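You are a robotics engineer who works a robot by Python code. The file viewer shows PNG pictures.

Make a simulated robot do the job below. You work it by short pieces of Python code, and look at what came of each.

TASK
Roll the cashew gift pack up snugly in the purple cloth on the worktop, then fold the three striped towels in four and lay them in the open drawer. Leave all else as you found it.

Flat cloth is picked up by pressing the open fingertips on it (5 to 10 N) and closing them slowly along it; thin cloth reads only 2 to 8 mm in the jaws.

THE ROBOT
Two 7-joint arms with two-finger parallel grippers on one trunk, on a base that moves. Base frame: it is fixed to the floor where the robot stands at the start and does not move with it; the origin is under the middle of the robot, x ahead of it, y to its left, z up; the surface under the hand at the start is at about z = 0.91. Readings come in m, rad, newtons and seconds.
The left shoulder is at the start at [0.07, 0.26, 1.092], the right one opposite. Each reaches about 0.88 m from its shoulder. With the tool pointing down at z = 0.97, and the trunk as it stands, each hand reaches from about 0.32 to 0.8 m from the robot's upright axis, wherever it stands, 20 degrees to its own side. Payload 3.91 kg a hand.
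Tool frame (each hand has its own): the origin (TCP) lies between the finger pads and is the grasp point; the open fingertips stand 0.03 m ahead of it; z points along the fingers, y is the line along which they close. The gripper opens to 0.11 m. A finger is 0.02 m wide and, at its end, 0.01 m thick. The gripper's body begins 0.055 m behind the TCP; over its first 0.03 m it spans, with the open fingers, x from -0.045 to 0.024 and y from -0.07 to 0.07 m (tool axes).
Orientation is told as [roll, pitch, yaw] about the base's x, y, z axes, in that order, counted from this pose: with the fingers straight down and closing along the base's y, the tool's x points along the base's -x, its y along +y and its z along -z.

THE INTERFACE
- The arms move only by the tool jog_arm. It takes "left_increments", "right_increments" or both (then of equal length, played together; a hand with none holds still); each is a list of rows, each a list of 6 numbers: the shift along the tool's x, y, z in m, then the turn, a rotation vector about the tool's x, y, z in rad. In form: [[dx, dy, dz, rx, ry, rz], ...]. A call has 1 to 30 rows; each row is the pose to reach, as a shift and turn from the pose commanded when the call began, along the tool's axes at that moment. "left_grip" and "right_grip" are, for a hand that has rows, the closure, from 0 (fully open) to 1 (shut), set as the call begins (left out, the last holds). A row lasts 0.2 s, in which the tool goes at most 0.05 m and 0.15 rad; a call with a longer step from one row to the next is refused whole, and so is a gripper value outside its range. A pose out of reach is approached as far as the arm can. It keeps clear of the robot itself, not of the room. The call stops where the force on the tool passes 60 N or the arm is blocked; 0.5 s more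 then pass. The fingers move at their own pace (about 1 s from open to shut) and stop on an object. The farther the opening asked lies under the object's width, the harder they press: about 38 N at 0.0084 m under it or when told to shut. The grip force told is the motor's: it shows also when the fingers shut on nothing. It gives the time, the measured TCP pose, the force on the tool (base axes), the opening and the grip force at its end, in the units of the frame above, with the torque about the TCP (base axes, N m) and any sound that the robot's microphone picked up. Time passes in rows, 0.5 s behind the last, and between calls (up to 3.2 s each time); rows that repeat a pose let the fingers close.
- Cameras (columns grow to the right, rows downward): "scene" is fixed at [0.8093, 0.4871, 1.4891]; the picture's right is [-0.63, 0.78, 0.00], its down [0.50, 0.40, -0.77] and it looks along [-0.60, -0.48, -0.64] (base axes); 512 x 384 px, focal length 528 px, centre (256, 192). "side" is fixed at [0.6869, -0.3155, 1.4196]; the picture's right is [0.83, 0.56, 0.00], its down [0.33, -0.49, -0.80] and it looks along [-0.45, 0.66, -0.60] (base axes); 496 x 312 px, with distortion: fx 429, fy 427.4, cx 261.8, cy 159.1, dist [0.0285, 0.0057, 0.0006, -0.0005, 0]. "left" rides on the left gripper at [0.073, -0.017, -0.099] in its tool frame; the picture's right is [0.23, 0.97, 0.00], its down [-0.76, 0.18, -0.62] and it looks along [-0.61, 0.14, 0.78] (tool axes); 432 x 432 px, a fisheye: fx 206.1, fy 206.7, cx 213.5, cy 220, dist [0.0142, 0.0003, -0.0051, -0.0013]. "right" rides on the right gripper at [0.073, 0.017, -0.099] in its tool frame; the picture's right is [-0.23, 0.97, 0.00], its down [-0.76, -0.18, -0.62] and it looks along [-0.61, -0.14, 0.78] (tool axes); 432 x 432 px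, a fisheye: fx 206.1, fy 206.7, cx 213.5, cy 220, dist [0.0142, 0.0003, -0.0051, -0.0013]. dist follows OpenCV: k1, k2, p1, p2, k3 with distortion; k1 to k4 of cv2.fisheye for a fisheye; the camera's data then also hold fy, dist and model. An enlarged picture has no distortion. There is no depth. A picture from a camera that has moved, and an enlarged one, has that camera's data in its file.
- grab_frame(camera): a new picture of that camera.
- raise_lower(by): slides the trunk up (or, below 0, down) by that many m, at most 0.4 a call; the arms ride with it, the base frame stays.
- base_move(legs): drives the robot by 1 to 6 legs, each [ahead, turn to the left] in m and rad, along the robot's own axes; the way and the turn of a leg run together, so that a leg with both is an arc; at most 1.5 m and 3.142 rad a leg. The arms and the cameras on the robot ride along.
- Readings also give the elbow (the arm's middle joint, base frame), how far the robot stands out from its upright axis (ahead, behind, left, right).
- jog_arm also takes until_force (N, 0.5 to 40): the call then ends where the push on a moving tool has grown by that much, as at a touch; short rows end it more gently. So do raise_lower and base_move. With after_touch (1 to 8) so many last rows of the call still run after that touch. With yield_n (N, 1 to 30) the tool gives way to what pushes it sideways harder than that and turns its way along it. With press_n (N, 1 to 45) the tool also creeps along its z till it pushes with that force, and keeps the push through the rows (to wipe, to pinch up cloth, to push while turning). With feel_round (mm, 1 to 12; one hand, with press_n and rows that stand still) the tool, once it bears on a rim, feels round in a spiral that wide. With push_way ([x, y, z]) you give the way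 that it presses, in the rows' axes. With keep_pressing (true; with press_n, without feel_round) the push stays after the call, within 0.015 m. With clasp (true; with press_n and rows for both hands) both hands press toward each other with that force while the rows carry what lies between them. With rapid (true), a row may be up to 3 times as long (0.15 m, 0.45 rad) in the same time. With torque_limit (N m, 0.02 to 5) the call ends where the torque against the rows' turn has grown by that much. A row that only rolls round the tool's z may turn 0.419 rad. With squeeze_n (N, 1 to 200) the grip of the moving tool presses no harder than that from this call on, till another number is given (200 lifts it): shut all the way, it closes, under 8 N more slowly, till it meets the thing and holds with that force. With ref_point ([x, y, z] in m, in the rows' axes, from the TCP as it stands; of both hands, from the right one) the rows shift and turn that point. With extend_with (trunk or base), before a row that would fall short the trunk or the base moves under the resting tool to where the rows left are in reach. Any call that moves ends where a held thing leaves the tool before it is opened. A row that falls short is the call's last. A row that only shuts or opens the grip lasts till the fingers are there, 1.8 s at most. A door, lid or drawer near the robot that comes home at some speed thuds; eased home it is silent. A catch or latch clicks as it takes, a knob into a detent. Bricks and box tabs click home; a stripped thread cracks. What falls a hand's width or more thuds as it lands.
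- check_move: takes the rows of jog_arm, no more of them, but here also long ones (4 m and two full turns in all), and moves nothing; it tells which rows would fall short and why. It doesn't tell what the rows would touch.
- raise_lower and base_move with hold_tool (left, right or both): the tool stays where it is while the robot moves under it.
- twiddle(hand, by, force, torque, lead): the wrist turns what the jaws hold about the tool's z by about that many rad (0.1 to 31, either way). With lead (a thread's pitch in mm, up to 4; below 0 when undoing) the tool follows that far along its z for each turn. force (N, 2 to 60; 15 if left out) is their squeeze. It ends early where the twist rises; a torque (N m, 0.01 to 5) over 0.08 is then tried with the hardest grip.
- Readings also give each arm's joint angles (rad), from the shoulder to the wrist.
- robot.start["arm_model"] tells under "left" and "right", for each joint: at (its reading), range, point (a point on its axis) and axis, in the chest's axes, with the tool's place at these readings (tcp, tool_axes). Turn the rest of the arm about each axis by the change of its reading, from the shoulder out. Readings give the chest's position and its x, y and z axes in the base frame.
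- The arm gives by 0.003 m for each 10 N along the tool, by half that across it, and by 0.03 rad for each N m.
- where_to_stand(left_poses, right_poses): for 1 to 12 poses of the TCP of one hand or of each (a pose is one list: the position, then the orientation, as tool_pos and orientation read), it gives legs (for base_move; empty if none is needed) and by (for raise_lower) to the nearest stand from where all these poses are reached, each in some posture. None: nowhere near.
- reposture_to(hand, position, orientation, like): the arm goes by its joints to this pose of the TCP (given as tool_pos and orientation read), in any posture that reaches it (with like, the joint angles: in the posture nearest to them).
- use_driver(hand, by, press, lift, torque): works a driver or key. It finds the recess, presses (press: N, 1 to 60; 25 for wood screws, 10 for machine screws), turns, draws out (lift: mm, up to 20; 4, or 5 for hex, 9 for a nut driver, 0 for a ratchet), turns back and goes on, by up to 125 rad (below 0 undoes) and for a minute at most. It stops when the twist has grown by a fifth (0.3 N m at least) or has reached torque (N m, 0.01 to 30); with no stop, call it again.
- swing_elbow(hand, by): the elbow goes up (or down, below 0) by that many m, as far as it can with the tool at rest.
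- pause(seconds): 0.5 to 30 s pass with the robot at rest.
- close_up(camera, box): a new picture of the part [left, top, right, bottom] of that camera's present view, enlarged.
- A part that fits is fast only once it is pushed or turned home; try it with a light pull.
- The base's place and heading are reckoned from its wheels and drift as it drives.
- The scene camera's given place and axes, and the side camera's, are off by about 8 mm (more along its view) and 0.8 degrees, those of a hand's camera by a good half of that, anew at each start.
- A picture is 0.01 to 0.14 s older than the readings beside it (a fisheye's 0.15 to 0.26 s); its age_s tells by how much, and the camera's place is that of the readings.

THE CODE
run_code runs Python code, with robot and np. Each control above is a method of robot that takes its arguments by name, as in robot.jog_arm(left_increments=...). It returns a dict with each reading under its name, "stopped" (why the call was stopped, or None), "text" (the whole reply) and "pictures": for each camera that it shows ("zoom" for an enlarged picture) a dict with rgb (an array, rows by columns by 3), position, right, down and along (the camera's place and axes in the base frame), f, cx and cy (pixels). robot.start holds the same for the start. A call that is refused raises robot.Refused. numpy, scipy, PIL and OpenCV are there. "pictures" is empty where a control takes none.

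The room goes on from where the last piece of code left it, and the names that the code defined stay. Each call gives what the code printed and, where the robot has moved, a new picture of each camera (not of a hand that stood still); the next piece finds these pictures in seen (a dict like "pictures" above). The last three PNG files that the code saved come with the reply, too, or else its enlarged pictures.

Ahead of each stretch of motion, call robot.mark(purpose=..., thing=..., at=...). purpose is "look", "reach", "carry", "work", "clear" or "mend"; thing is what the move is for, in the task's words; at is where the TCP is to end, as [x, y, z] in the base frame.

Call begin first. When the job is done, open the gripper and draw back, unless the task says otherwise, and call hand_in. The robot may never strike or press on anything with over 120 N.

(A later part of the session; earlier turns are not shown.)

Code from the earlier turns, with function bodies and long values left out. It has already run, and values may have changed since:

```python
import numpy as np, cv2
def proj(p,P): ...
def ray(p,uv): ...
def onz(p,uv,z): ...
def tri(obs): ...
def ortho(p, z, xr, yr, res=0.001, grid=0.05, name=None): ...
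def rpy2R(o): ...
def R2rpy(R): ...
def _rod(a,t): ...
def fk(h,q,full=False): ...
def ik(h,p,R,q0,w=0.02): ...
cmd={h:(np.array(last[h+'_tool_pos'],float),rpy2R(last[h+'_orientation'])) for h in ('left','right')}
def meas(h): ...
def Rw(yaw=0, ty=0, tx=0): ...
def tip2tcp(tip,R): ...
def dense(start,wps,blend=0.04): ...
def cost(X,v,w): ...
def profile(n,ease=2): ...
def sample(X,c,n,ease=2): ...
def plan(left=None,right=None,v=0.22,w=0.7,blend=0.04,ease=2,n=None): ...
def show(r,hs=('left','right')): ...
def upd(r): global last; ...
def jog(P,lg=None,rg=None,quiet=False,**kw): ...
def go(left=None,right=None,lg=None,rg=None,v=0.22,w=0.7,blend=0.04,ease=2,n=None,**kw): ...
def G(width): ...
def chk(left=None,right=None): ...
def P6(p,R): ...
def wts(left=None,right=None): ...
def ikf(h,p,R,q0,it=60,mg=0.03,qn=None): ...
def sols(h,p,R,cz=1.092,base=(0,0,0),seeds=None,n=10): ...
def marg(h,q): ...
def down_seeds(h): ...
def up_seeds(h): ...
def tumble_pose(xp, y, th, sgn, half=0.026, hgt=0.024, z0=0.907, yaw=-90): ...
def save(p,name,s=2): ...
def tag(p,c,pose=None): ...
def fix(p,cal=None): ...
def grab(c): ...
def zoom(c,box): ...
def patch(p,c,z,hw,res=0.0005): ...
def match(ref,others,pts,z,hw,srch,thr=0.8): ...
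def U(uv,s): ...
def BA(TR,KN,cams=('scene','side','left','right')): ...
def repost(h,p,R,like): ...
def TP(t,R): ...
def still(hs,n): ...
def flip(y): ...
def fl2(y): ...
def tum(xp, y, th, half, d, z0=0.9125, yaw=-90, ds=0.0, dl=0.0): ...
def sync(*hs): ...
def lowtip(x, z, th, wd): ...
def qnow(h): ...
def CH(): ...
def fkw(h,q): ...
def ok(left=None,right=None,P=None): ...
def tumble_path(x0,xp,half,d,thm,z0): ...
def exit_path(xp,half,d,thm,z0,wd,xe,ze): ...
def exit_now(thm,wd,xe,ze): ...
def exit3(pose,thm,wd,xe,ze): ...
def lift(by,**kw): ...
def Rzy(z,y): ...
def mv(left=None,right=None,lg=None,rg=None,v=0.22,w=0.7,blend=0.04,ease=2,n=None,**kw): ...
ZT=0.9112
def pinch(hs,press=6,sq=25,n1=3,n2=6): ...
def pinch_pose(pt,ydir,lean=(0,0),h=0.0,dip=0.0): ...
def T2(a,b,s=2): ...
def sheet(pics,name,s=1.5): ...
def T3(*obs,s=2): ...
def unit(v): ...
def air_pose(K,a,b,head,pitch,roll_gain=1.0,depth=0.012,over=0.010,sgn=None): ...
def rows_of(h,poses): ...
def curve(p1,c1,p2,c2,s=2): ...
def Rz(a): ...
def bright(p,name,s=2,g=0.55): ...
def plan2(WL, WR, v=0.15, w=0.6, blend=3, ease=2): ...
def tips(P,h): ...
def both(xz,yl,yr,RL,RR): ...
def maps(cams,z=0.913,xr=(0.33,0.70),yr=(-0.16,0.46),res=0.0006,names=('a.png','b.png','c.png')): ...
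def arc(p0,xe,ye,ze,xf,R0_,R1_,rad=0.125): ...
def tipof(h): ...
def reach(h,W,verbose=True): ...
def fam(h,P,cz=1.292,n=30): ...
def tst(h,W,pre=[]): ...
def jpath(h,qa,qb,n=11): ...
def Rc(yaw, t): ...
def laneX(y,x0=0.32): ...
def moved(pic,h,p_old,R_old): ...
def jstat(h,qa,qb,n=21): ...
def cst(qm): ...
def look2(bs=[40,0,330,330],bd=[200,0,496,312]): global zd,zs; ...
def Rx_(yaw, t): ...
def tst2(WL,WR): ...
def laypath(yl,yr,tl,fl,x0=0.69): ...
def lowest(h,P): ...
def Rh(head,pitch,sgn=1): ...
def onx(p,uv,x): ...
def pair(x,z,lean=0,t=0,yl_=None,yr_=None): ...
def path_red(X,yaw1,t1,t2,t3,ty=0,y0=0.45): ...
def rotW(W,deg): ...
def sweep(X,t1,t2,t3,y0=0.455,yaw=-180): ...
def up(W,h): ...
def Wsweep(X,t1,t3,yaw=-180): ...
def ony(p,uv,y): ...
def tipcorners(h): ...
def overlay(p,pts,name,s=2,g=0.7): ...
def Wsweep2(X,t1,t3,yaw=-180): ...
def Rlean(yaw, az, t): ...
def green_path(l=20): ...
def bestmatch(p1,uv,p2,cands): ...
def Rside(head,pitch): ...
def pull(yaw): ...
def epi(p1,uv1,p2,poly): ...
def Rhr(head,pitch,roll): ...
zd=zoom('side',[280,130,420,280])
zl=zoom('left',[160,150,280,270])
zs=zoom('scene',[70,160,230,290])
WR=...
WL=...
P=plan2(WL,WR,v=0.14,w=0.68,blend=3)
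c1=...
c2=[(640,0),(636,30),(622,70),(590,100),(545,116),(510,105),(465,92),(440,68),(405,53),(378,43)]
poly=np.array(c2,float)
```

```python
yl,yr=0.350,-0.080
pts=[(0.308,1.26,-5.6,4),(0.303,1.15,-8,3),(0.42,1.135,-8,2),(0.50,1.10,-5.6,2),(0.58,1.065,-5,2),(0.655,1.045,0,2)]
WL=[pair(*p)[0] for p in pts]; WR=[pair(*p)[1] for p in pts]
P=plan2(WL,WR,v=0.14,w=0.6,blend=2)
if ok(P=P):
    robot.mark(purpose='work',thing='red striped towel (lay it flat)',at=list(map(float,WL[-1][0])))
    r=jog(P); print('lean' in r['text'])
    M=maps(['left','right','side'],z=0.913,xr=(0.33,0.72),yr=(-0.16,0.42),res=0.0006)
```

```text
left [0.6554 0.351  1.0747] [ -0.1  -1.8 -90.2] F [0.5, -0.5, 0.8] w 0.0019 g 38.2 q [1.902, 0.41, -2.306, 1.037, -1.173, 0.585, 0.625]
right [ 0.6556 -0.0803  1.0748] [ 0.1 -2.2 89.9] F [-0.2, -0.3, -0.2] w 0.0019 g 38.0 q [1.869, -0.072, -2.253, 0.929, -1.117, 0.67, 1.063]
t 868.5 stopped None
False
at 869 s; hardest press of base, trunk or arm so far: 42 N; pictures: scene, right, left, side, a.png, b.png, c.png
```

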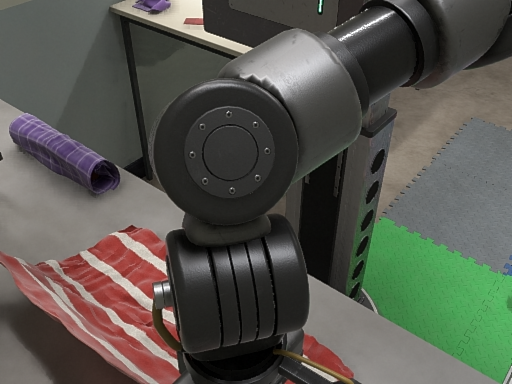

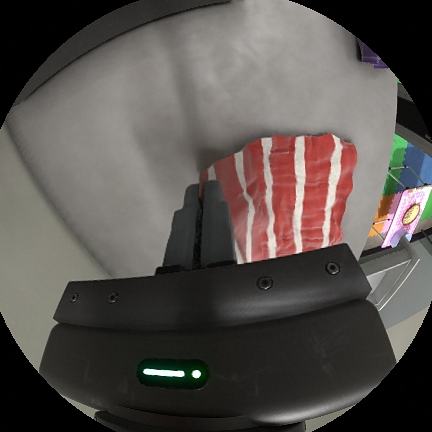

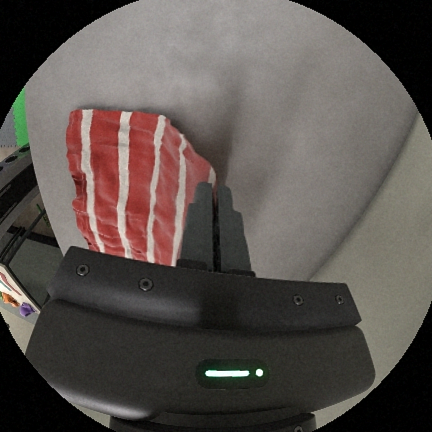

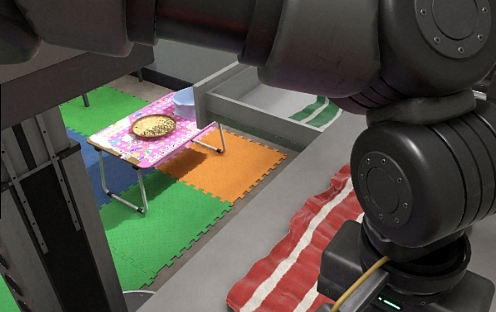

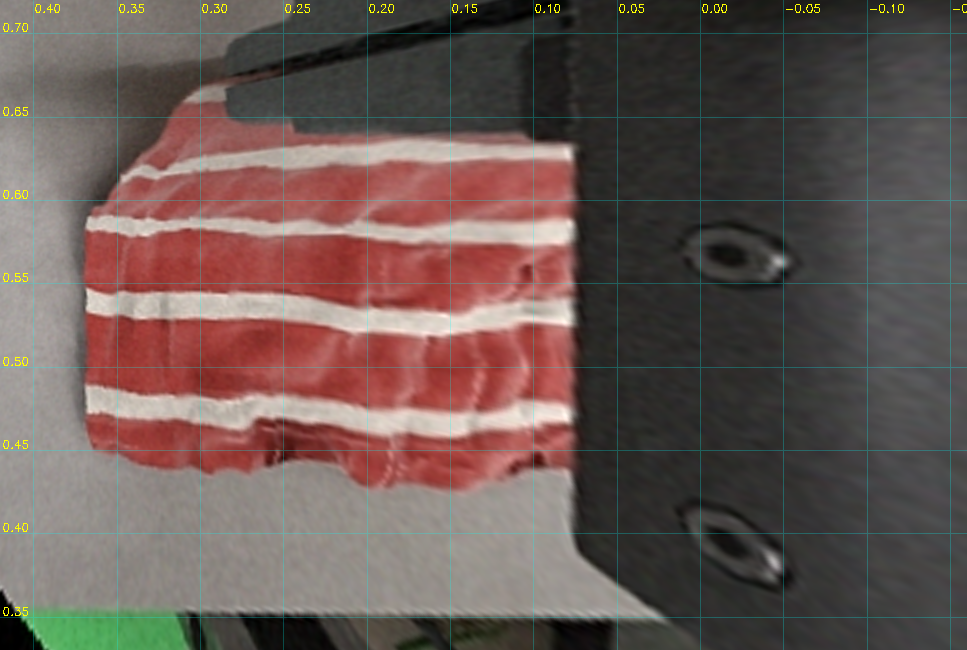

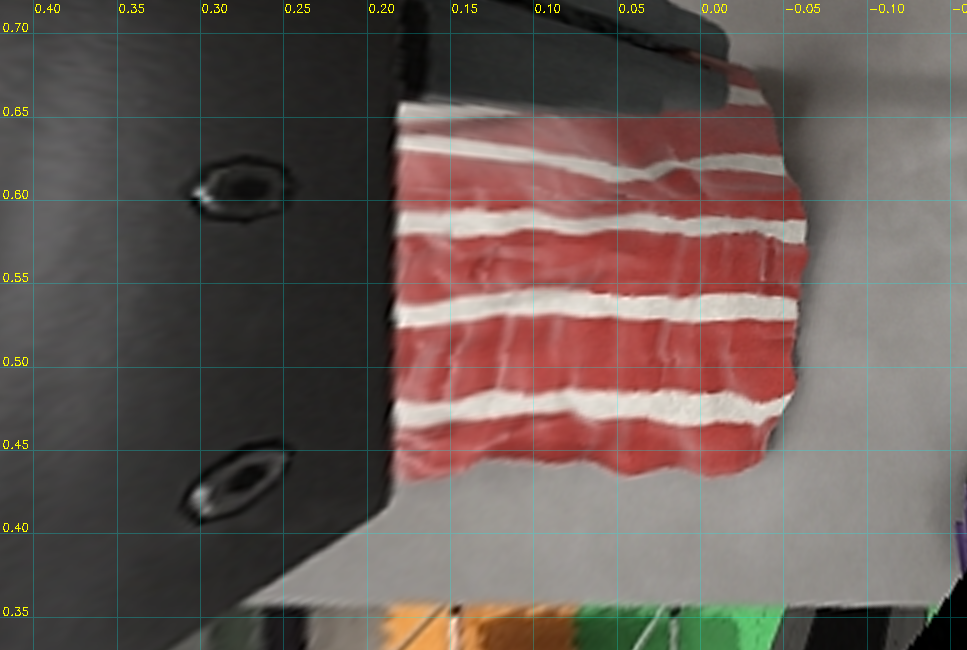

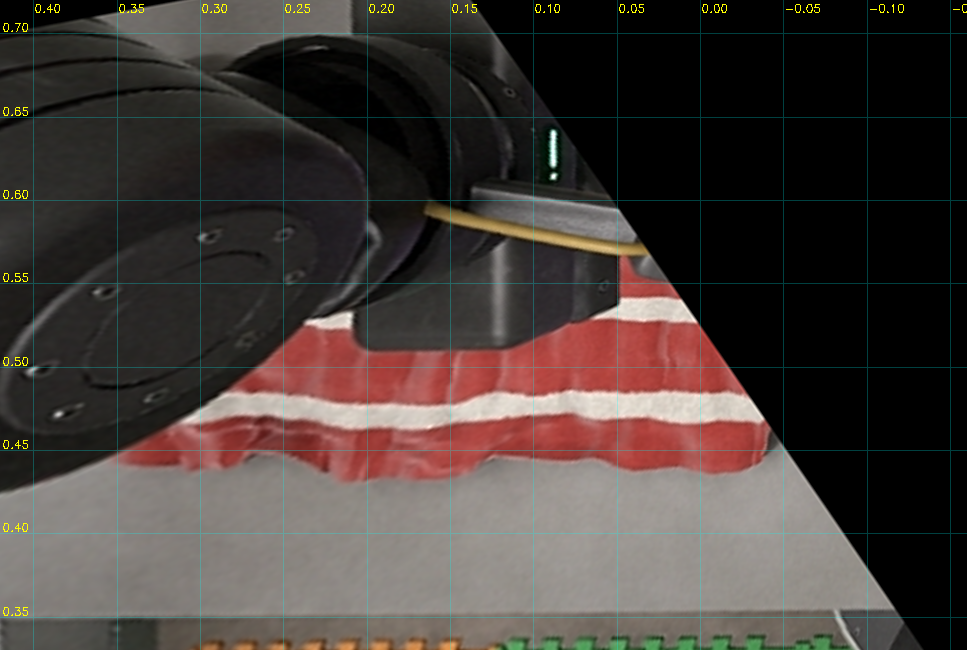

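```python
z2=zoom('left',[55,90,155,190]); bright(z2,'a.png',g=0.6)
z3=zoom('right',[280,110,370,200]); bright(z3,'b.png',g=0.6)
z4=zoom('scene',[60,205,190,300]); bright(z4,'c.png',g=0.7)
```

```text
at 869 s; hardest press of base, trunk or arm so far: 42 N; pictures: a.png, b.png, c.png
```

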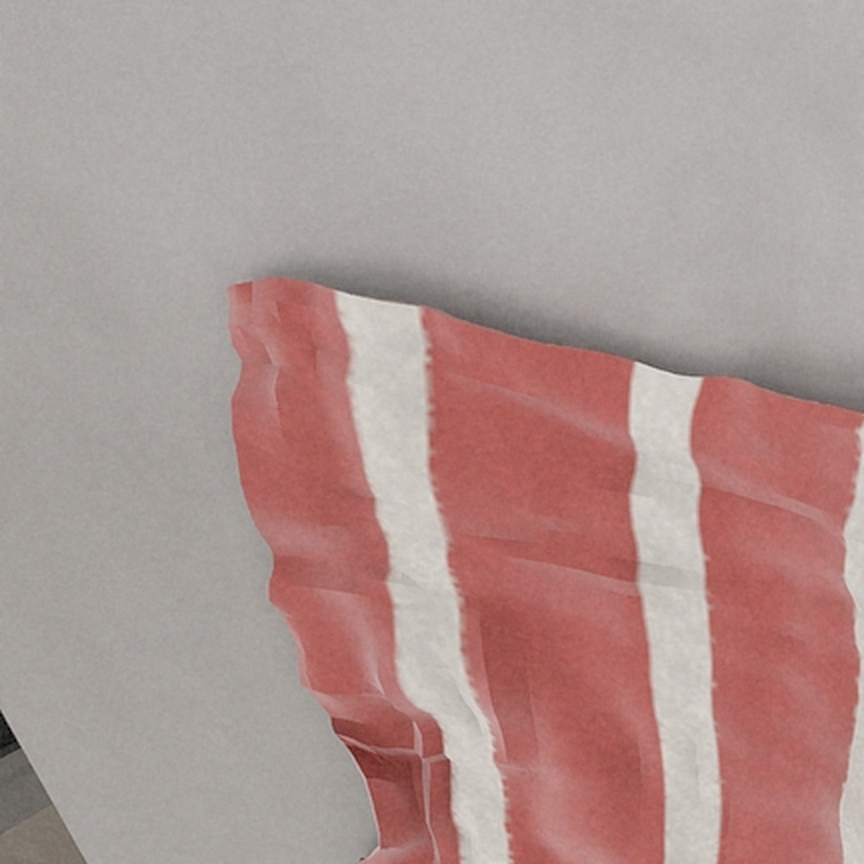

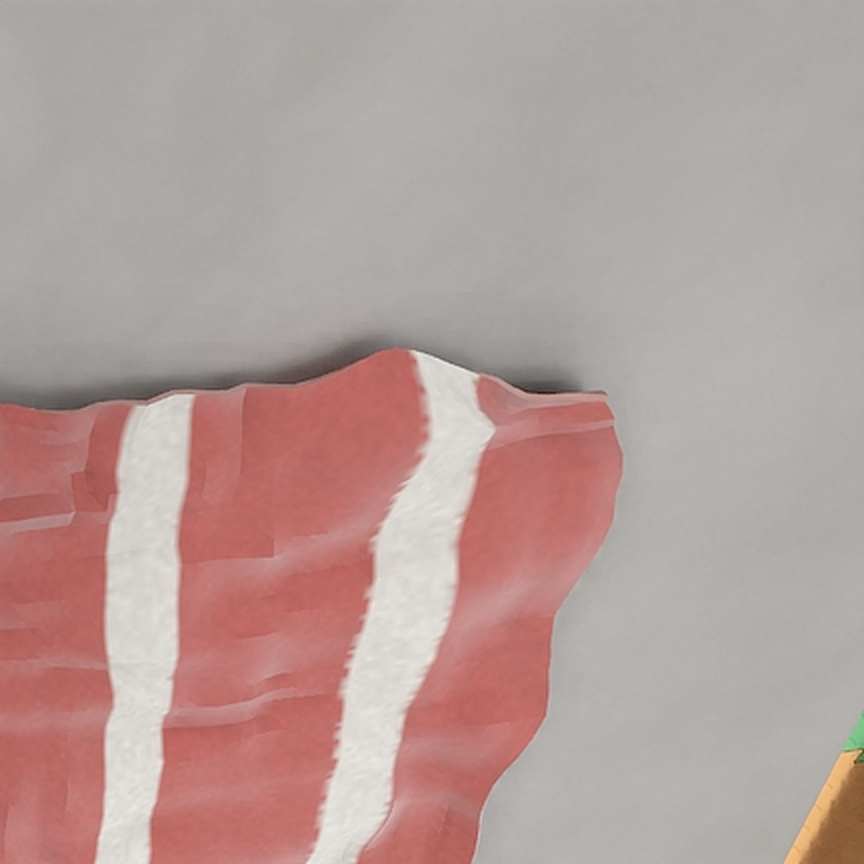

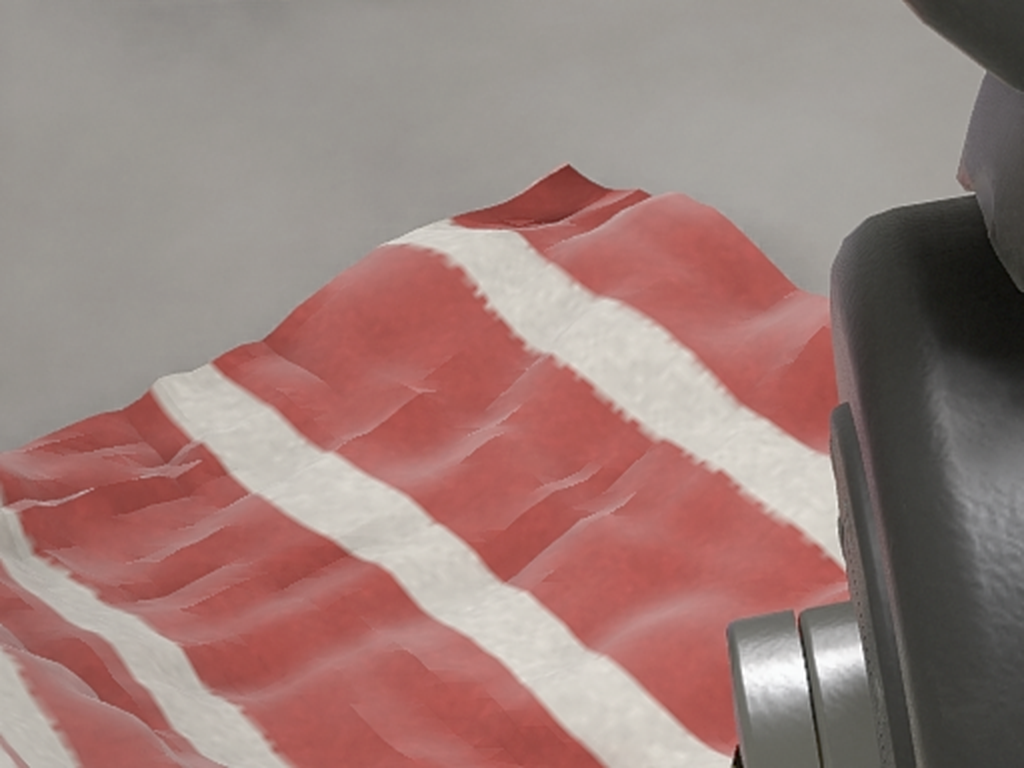

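```python
pts=[(0.608,1.043,8),(0.555,1.03,20),(0.513,0.998,26),(0.483,0.957,30),(0.471,0.933,32)]
yls=[0.360,0.366,0.367,0.367,0.367]; yrs=[-0.068,-0.060,-0.058,-0.057,-0.057]
WL=[TP((x+0.004,yls[i],z),Rw(-90,-l,0)) for i,(x,z,l) in enumerate(pts)]
WR=[TP((x-0.004,yrs[i],z),Rw(-270,-l,0)) for i,(x,z,l) in enumerate(pts)]
P=plan2(WL,WR,v=0.10,w=0.5,blend=2)
if ok(P=P):
    robot.mark(purpose='work',thing='red striped towel (first fold)',at=list(map(float,WL[-1][0])))
    r=jog(P); print('lean' in r['text'])
    z2=zoom('left',[100,60,330,290]); bright(z2,'b.png',g=0.6)
    z3=zoom('right',[100,60,330,290]); bright(z3,'c.png',g=0.6)
    ortho(grab('side'),0.916,(0.36,0.68),(-0.16,0.42),0.0006,grid=0.05,name='a.png')
```

```text
left [0.4592 0.3676 0.9579] [ 32.   -0.1 -89.8] F [0.6, -0.1, 0.5] w 0.0019 g 37.8 q [1.641, 1.105, -2.126, 2.267, -0.819, -0.761, 0.92]
right [ 0.4513 -0.0562  0.9586] [-31.9   0.2  90.2] F [0.0, -0.3, 0.3] w 0.0019 g 38.1 q [1.759, -0.141, -2.22, 2.126, -1.253, -0.616, 2.285]
t 872.3 stopped None
False
at 872 s; hardest press of base, trunk or arm so far: 42 N; pictures: scene, right, left, side, b.png, c.png, a.png
```

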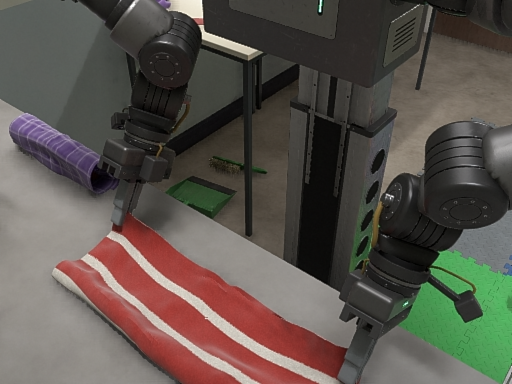

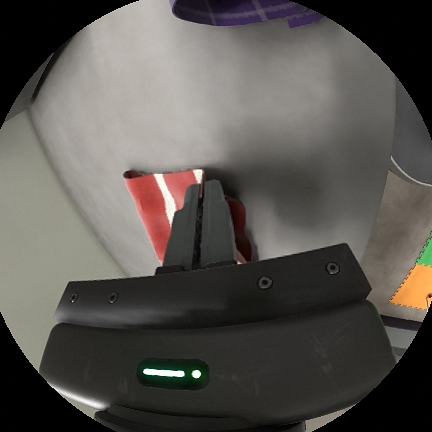

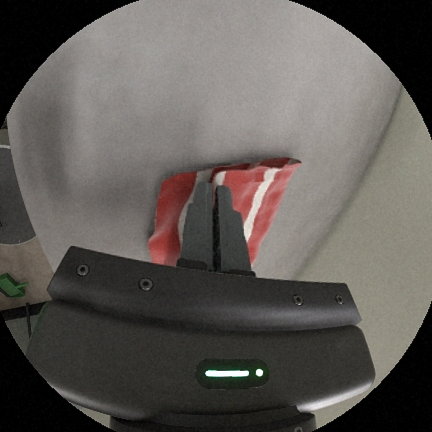

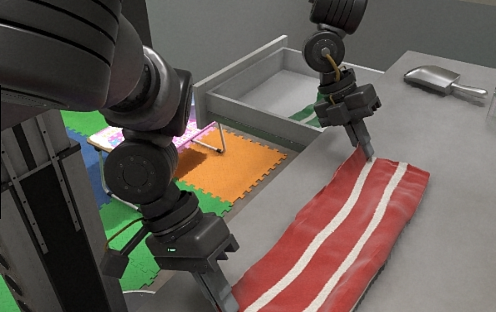

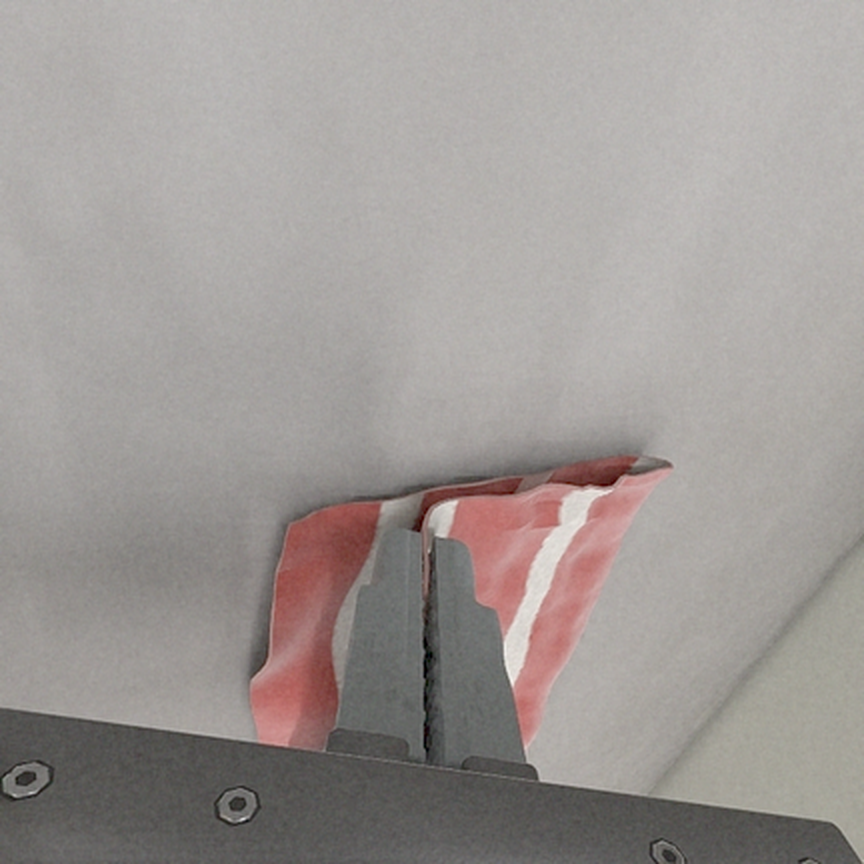

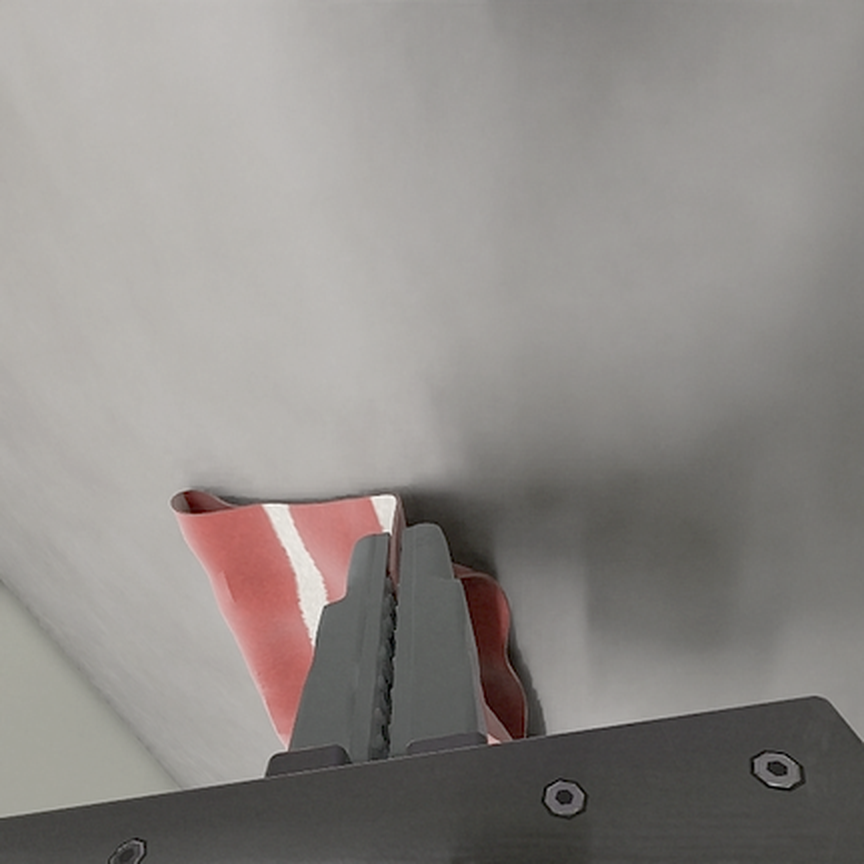

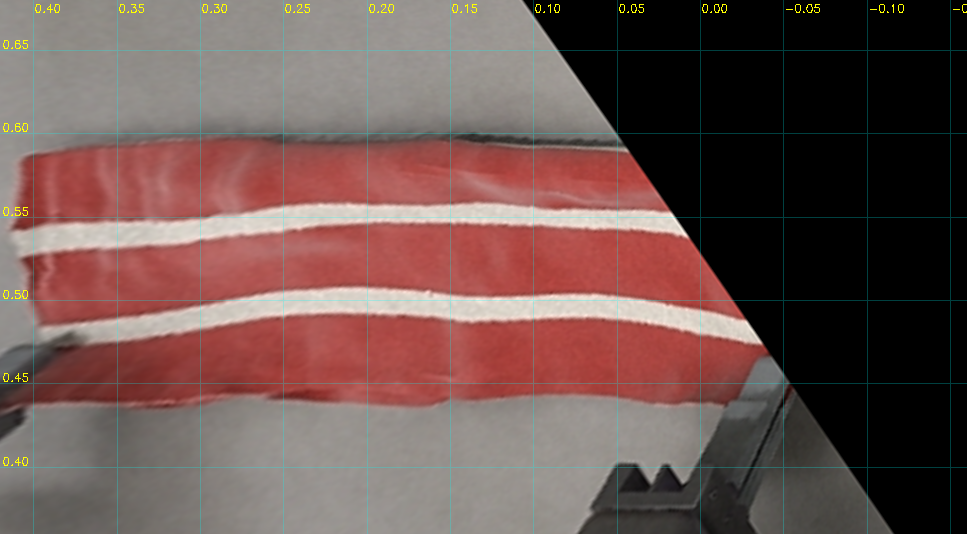

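```python
tl,tr=tipof('left'),tipof('right'); RL,RR=cmd['left'][1],cmd['right'][1]
robot.mark(purpose='clear',thing='red striped towel (first fold done)',at=list(map(float,tl+[0,0.02,0.04])))
P1=plan2([TP(tl+[0,0.026,0.003],RL),TP(tl+[-0.005,0.034,0.038],RL)],[TP(tr+[0,-0.024,0.003],RR),TP(tr+[-0.005,-0.032,0.038],RR)],v=0.06,w=0.5,blend=1)
P1={h:[cmd[h]]*2+P1[h] for h in P1}
if ok(P=P1):
    r=jog(P1,lg=G(0.024),rg=G(0.024))
    WL=[TP((0.48,0.35,1.03),Rw(-115,-15)),TP((0.50,0.255,1.04),Rw(-150,-6)),TP((0.522,0.16,1.02),Rw(-180))]
    WR=[TP((0.44,-0.115,1.04),Rw(-262,-18)),TP((0.40,-0.22,1.09),Rw(-248,-6)),TP((0.36,-0.33,1.10),Rw(-235))]
    P=plan2(WL,WR,v=0.2,w=0.7,blend=2)
    if ok(P=P):
        robot.mark(purpose='reach',thing='red striped towel (middle of the strip)',at=list(map(float,WL[-1][0])))
        r=jog(P,lg=G(0.10)); print('lean' in r['text'])
        M=maps(['left','side','scene'],z=0.916,xr=(0.36,0.68),yr=(-0.13,0.45),res=0.0006)
```

```text
left [0.4547 0.4012 0.9962] [ 32.   -0.1 -89.9] F [0.5, 0.2, 0.9] w 0.024 g 0.1 q [1.74, 1.237, -2.077, 2.297, -0.915, -0.641, 0.867]
right [ 0.4463 -0.0878  0.997 ] [-31.9   0.2  90.2] F [-0.1, 0.0, 0.2] w 0.024 g 0.1 q [1.859, -0.07, -2.206, 2.269, -1.258, -0.593, 2.33]
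t 875.3 stopped None
left [0.5229 0.1603 1.0492] [  0.1  -0.1 180. ] F [0.7, -0.3, 0.9] w 0.1 g 0.1 q [1.888, 0.342, -2.012, 1.773, -1.187, 0.229, -0.166]
right [ 0.3605 -0.3288  1.1303] [  0.1   0.  125.2] F [0.0, -0.1, 0.1] w 0.024 g 0.1 q [2.321, 0.916, -2.129, 2.478, -1.269, 0.318, 0.874]
t 878.8 stopped None
False
at 879 s; hardest press of base, trunk or arm so far: 42 N; pictures: scene, right, left, side, a.png, b.png, c.png
```

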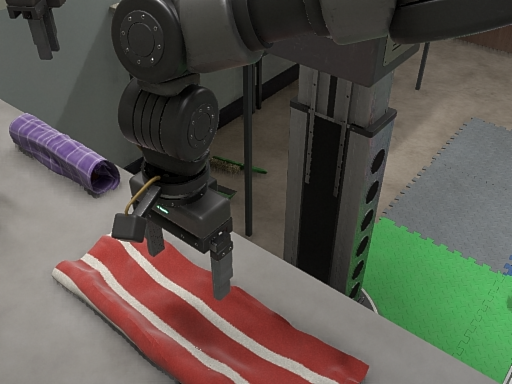

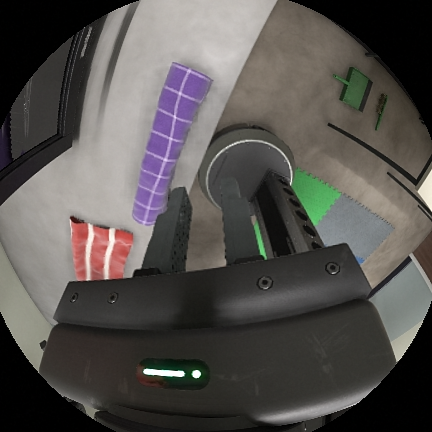

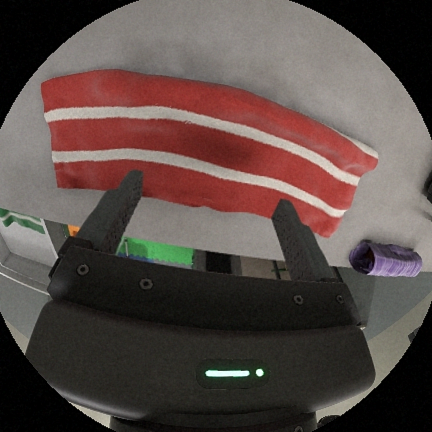

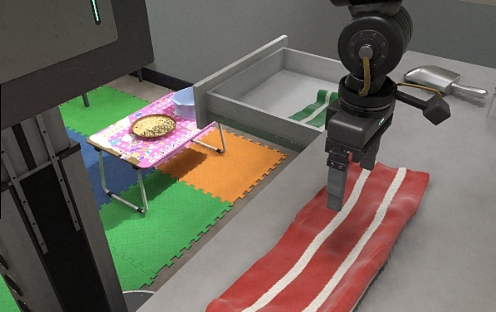

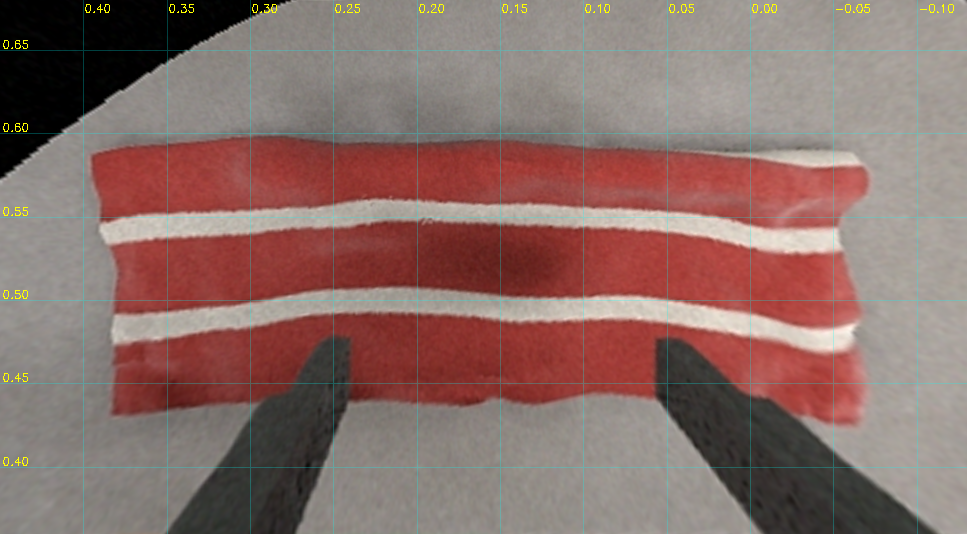

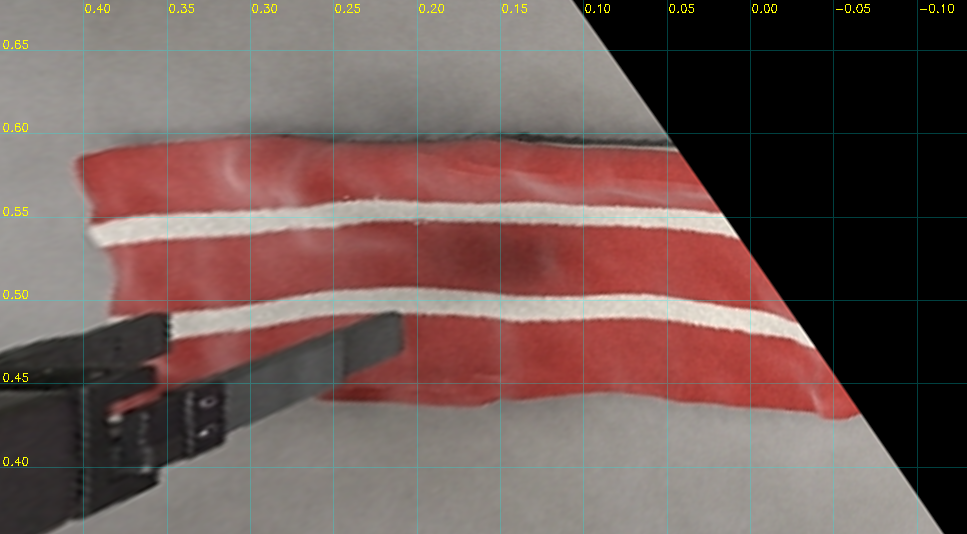

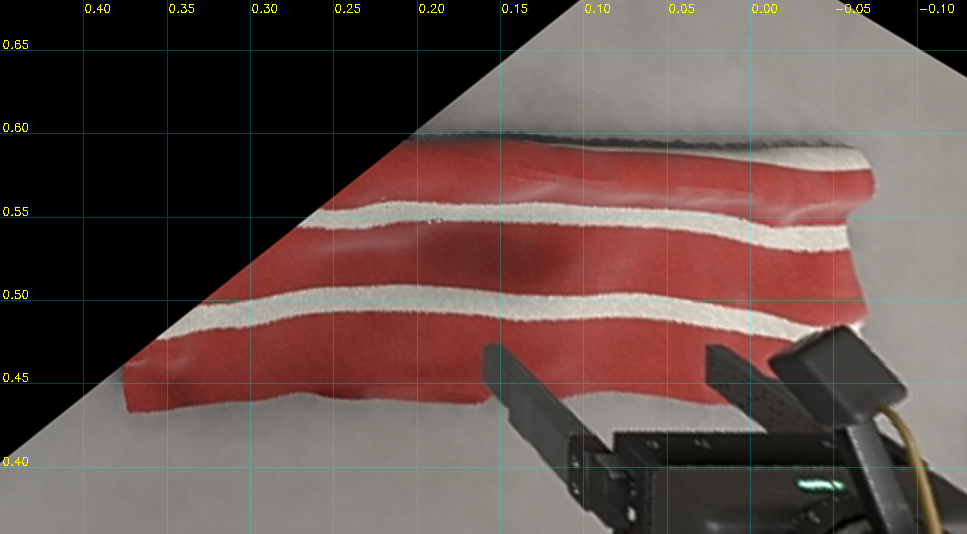

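```python
W=[TP((0.522,0.160,ZT+0.007),Rw(-180))]
robot.mark(purpose='reach',thing='red striped towel (middle of the strip)',at=list(map(float,W[-1][0])))
r=mv(left=W,v=0.12)
r=pinch('left',press=8,sq=30)
z2=zoom('left',[110,70,320,280]); bright(z2,'a.png',g=0.6)
zs=zoom('scene',[70,200,370,384]); bright(zs,'b.png',g=0.7)
zd=zoom('side',[220,140,450,312]); bright(zd,'c.png',g=0.7)
```

```text
left [0.5228 0.1598 0.9474] [   0.2    0.  -179.9] F [0.6, -0.2, 0.3] w 0.1 g 0.2 q [1.7, 0.309, -2.094, 1.688, -1.073, 0.07, -0.209]
t 880.5 stopped None
pressed [[0.6, 0.3, 5.7]] [0.9416]
left [0.5228 0.1583 0.9417] [   0.2    0.2 -180. ] F [1.3, -1.3, 8.0] w 0.0036 g 34.1 q [1.686, 0.305, -2.096, 1.679, -1.068, 0.058, -0.215]
t 885.8 stopped None
at 886 s; hardest press of base, trunk or arm so far: 42 N; pictures: scene, left, side, a.png, b.png, c.png
```

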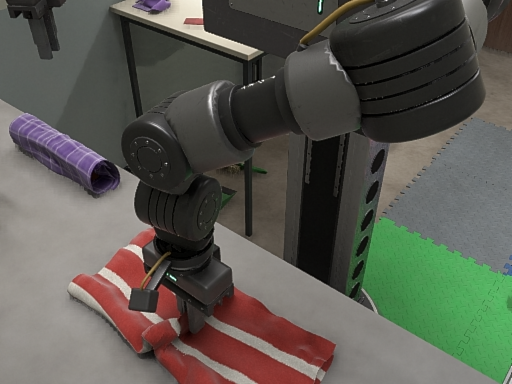

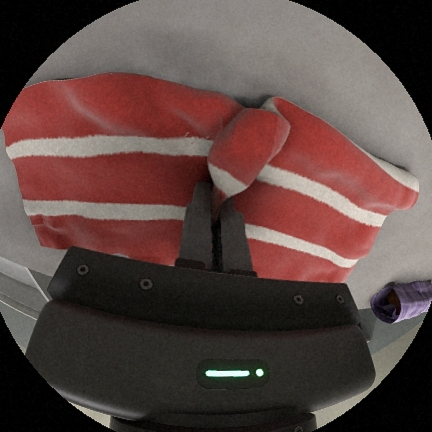

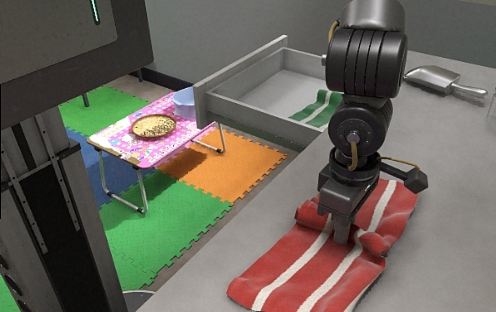

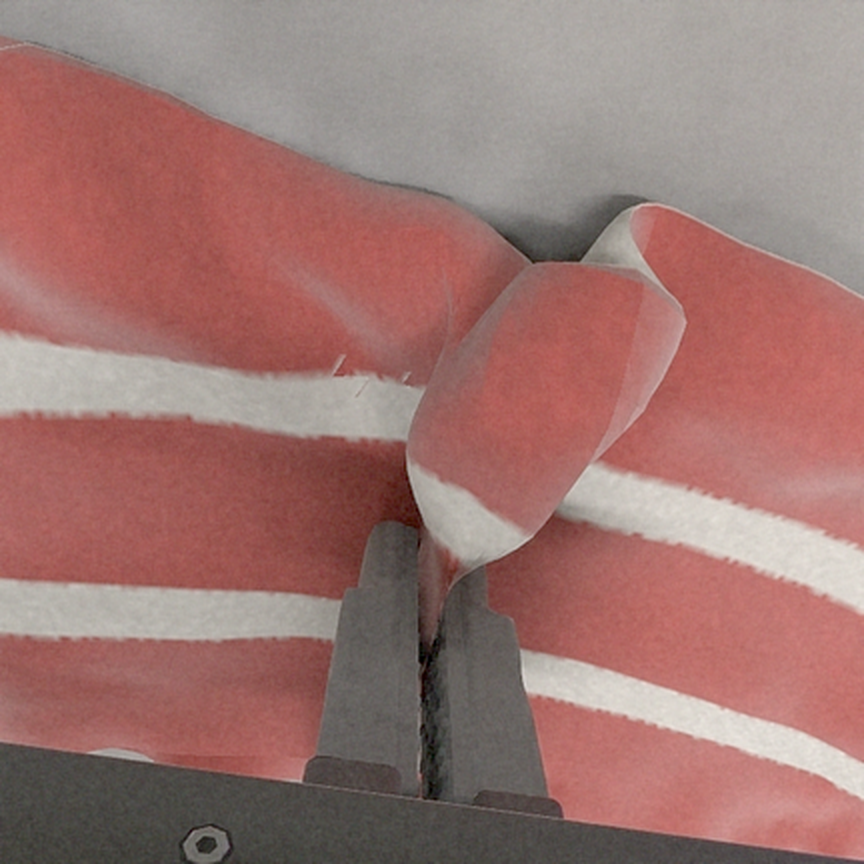

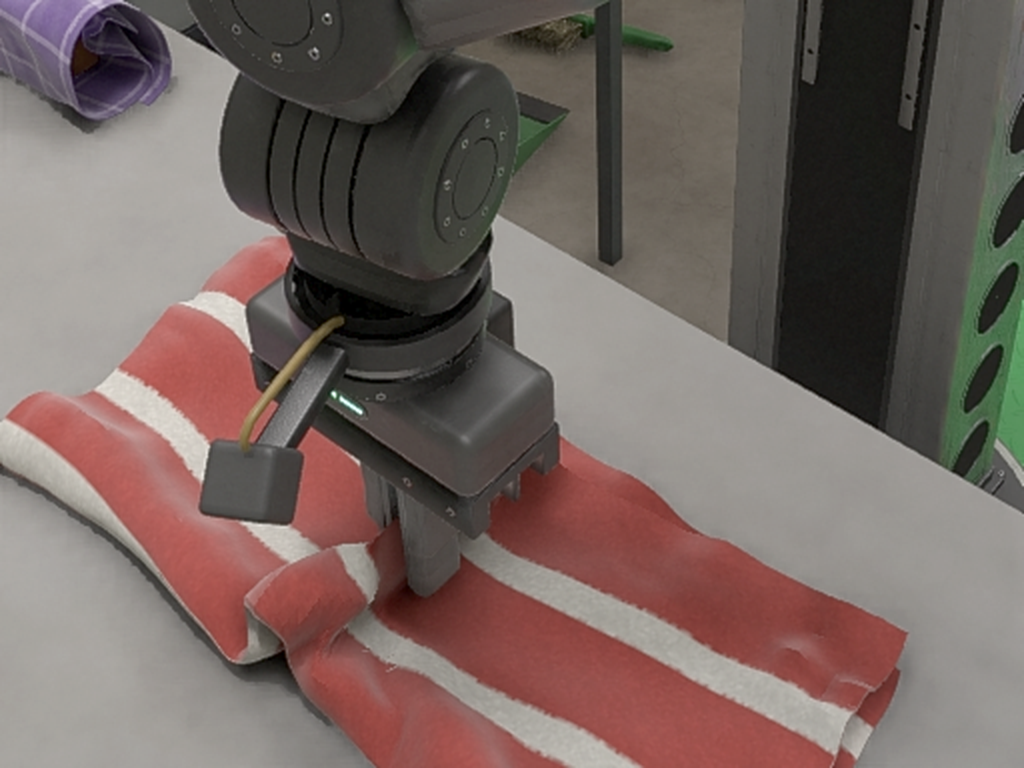

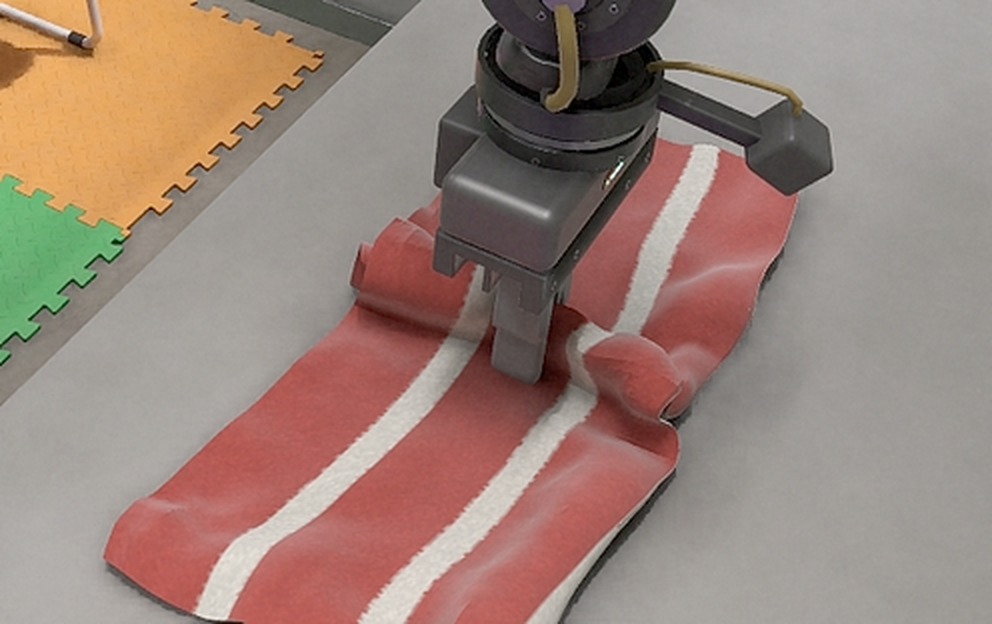

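```python
W=[TP((0.522,0.160,1.14),Rw(-180))]
robot.mark(purpose='work',thing='red striped towel (second fold)',at=list(map(float,W[-1][0])))
r=mv(left=W,v=0.10)
zs=zoom('scene',[60,100,350,384]); bright(zs,'b.png',g=0.7)
zd=zoom('side',[230,50,450,300]); bright(zd,'c.png',g=0.7)
z2=zoom('left',[110,70,320,280]); bright(z2,'a.png',g=0.6)
```

```text
left [0.5225 0.1605 1.1667] [ -0.3  -0.1 179.9] F [0.4, -0.4, -0.5] w 0.0034 g 33.9 q [2.142, 0.328, -2.005, 1.756, -1.246, 0.487, -0.187]
t 889.1 stopped None
at 890 s; hardest press of base, trunk or arm so far: 42 N; pictures: scene, left, side, b.png, c.png, a.png
```

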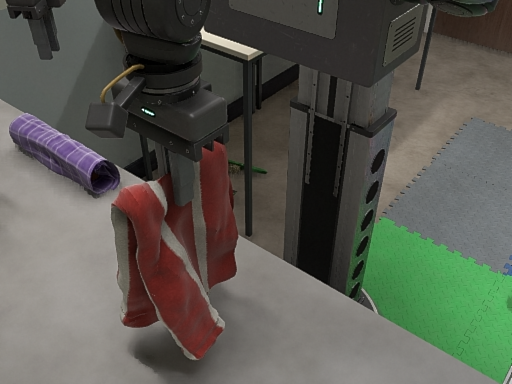

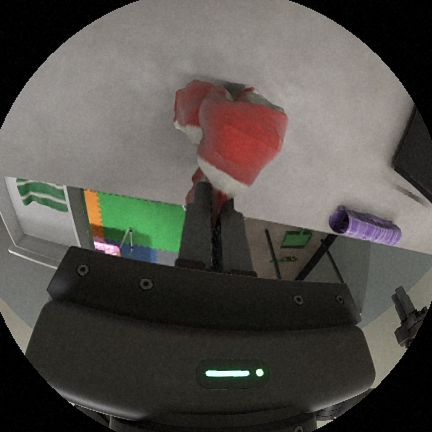

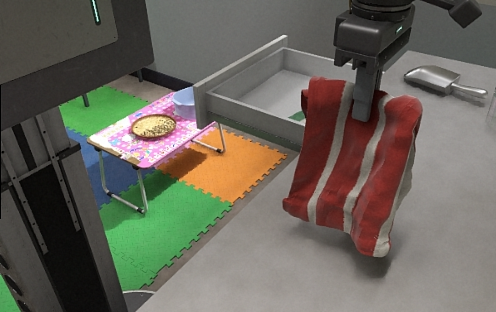

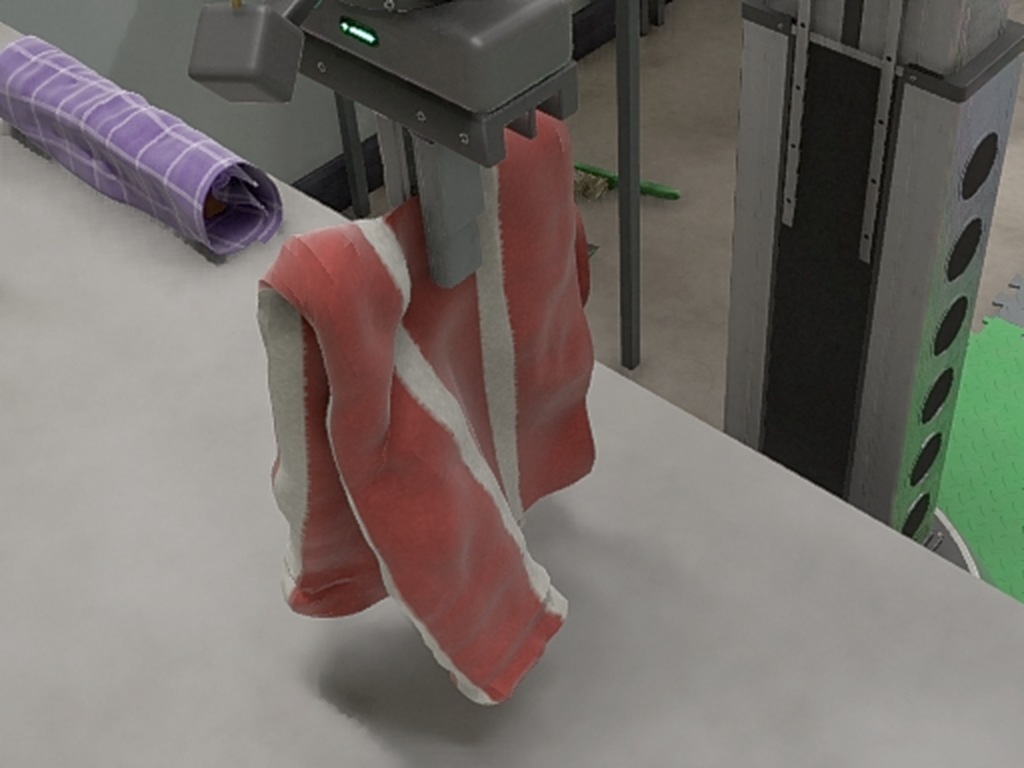

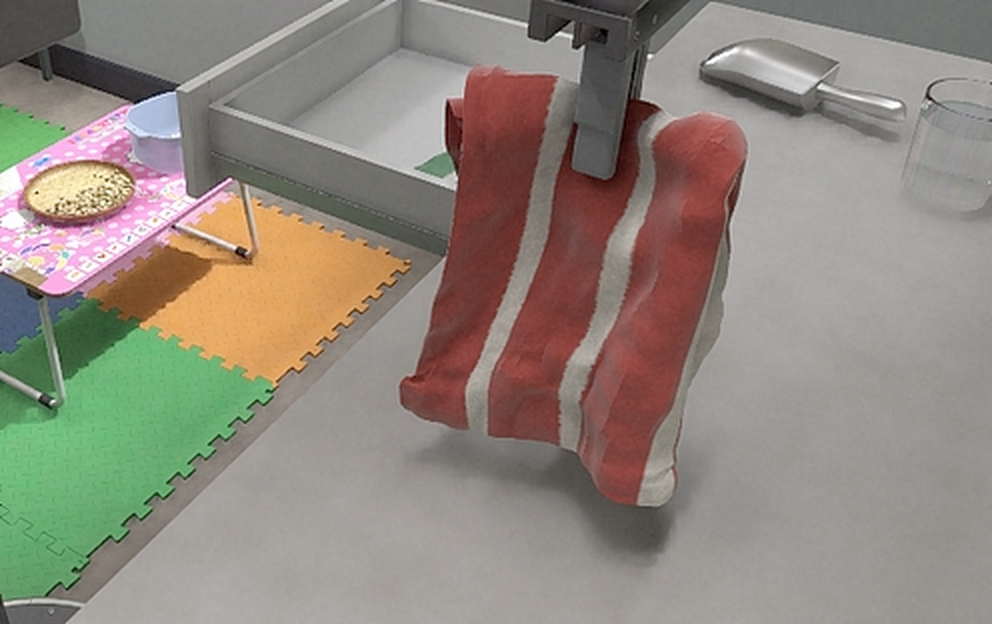

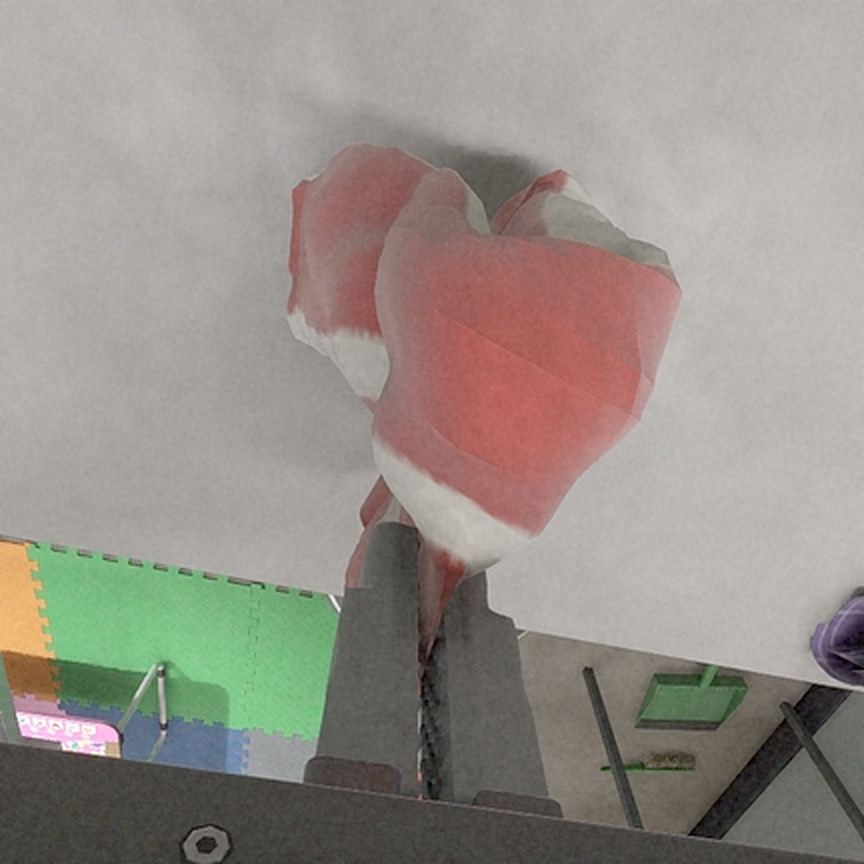

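```python
zs2=zoom('scene',[130,240,260,370]); bright(zs2,'a.png',g=0.6)
z3=zoom('left',[165,75,235,145]); bright(z3,'b.png',g=0.6)
T3((zs,(487,700)),(z2,(350,146))); T3((zs,(567,608)),(z2,(288,315))); T3((zs,(525,665)),(z2,(297,185)))
for z in (0.945,0.955,0.965): print(z,[onz(zs,U(uv,2),z).round(3)[:2] for uv in [(487,700),(567,608),(520,527),(590,470)]],[onz(zd,U(uv,2),z).round(3)[:2] for uv in [(655,503),(572,448),(478,430),(403,405)]])
T3((zs,(300,608)),(zd,(660,500)))
```

```text
[0.5824 0.2107 0.9504] [0.0085 0.0085]
[0.5288 0.2215 0.9723] [0.0006 0.0006]
[0.5687 0.2249 0.9741] [0.0068 0.0068]
0.945 [array([0.573, 0.212]), array([0.514, 0.208]), array([0.492, 0.158]), array([0.442, 0.161])] [array([0.596, 0.143]), array([0.537, 0.156]), array([0.483, 0.136]), array([0.432, 0.129])]
0.955 [array([0.577, 0.217]), array([0.519, 0.213]), array([0.498, 0.164]), array([0.449, 0.167])] [array([0.597, 0.133]), array([0.54 , 0.146]), array([0.487, 0.127]), array([0.438, 0.119])]
0.965 [array([0.581, 0.222]), array([0.524, 0.218]), array([0.503, 0.17 ]), array([0.455, 0.173])] [array([0.599, 0.123]), array([0.544, 0.136]), array([0.491, 0.117]), array([0.443, 0.11 ])]
[0.6009 0.1251 0.9673] [0.0003 0.0003]
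at 892 s; hardest press of base, trunk or arm so far: 42 N; pictures: a.png, b.png
```

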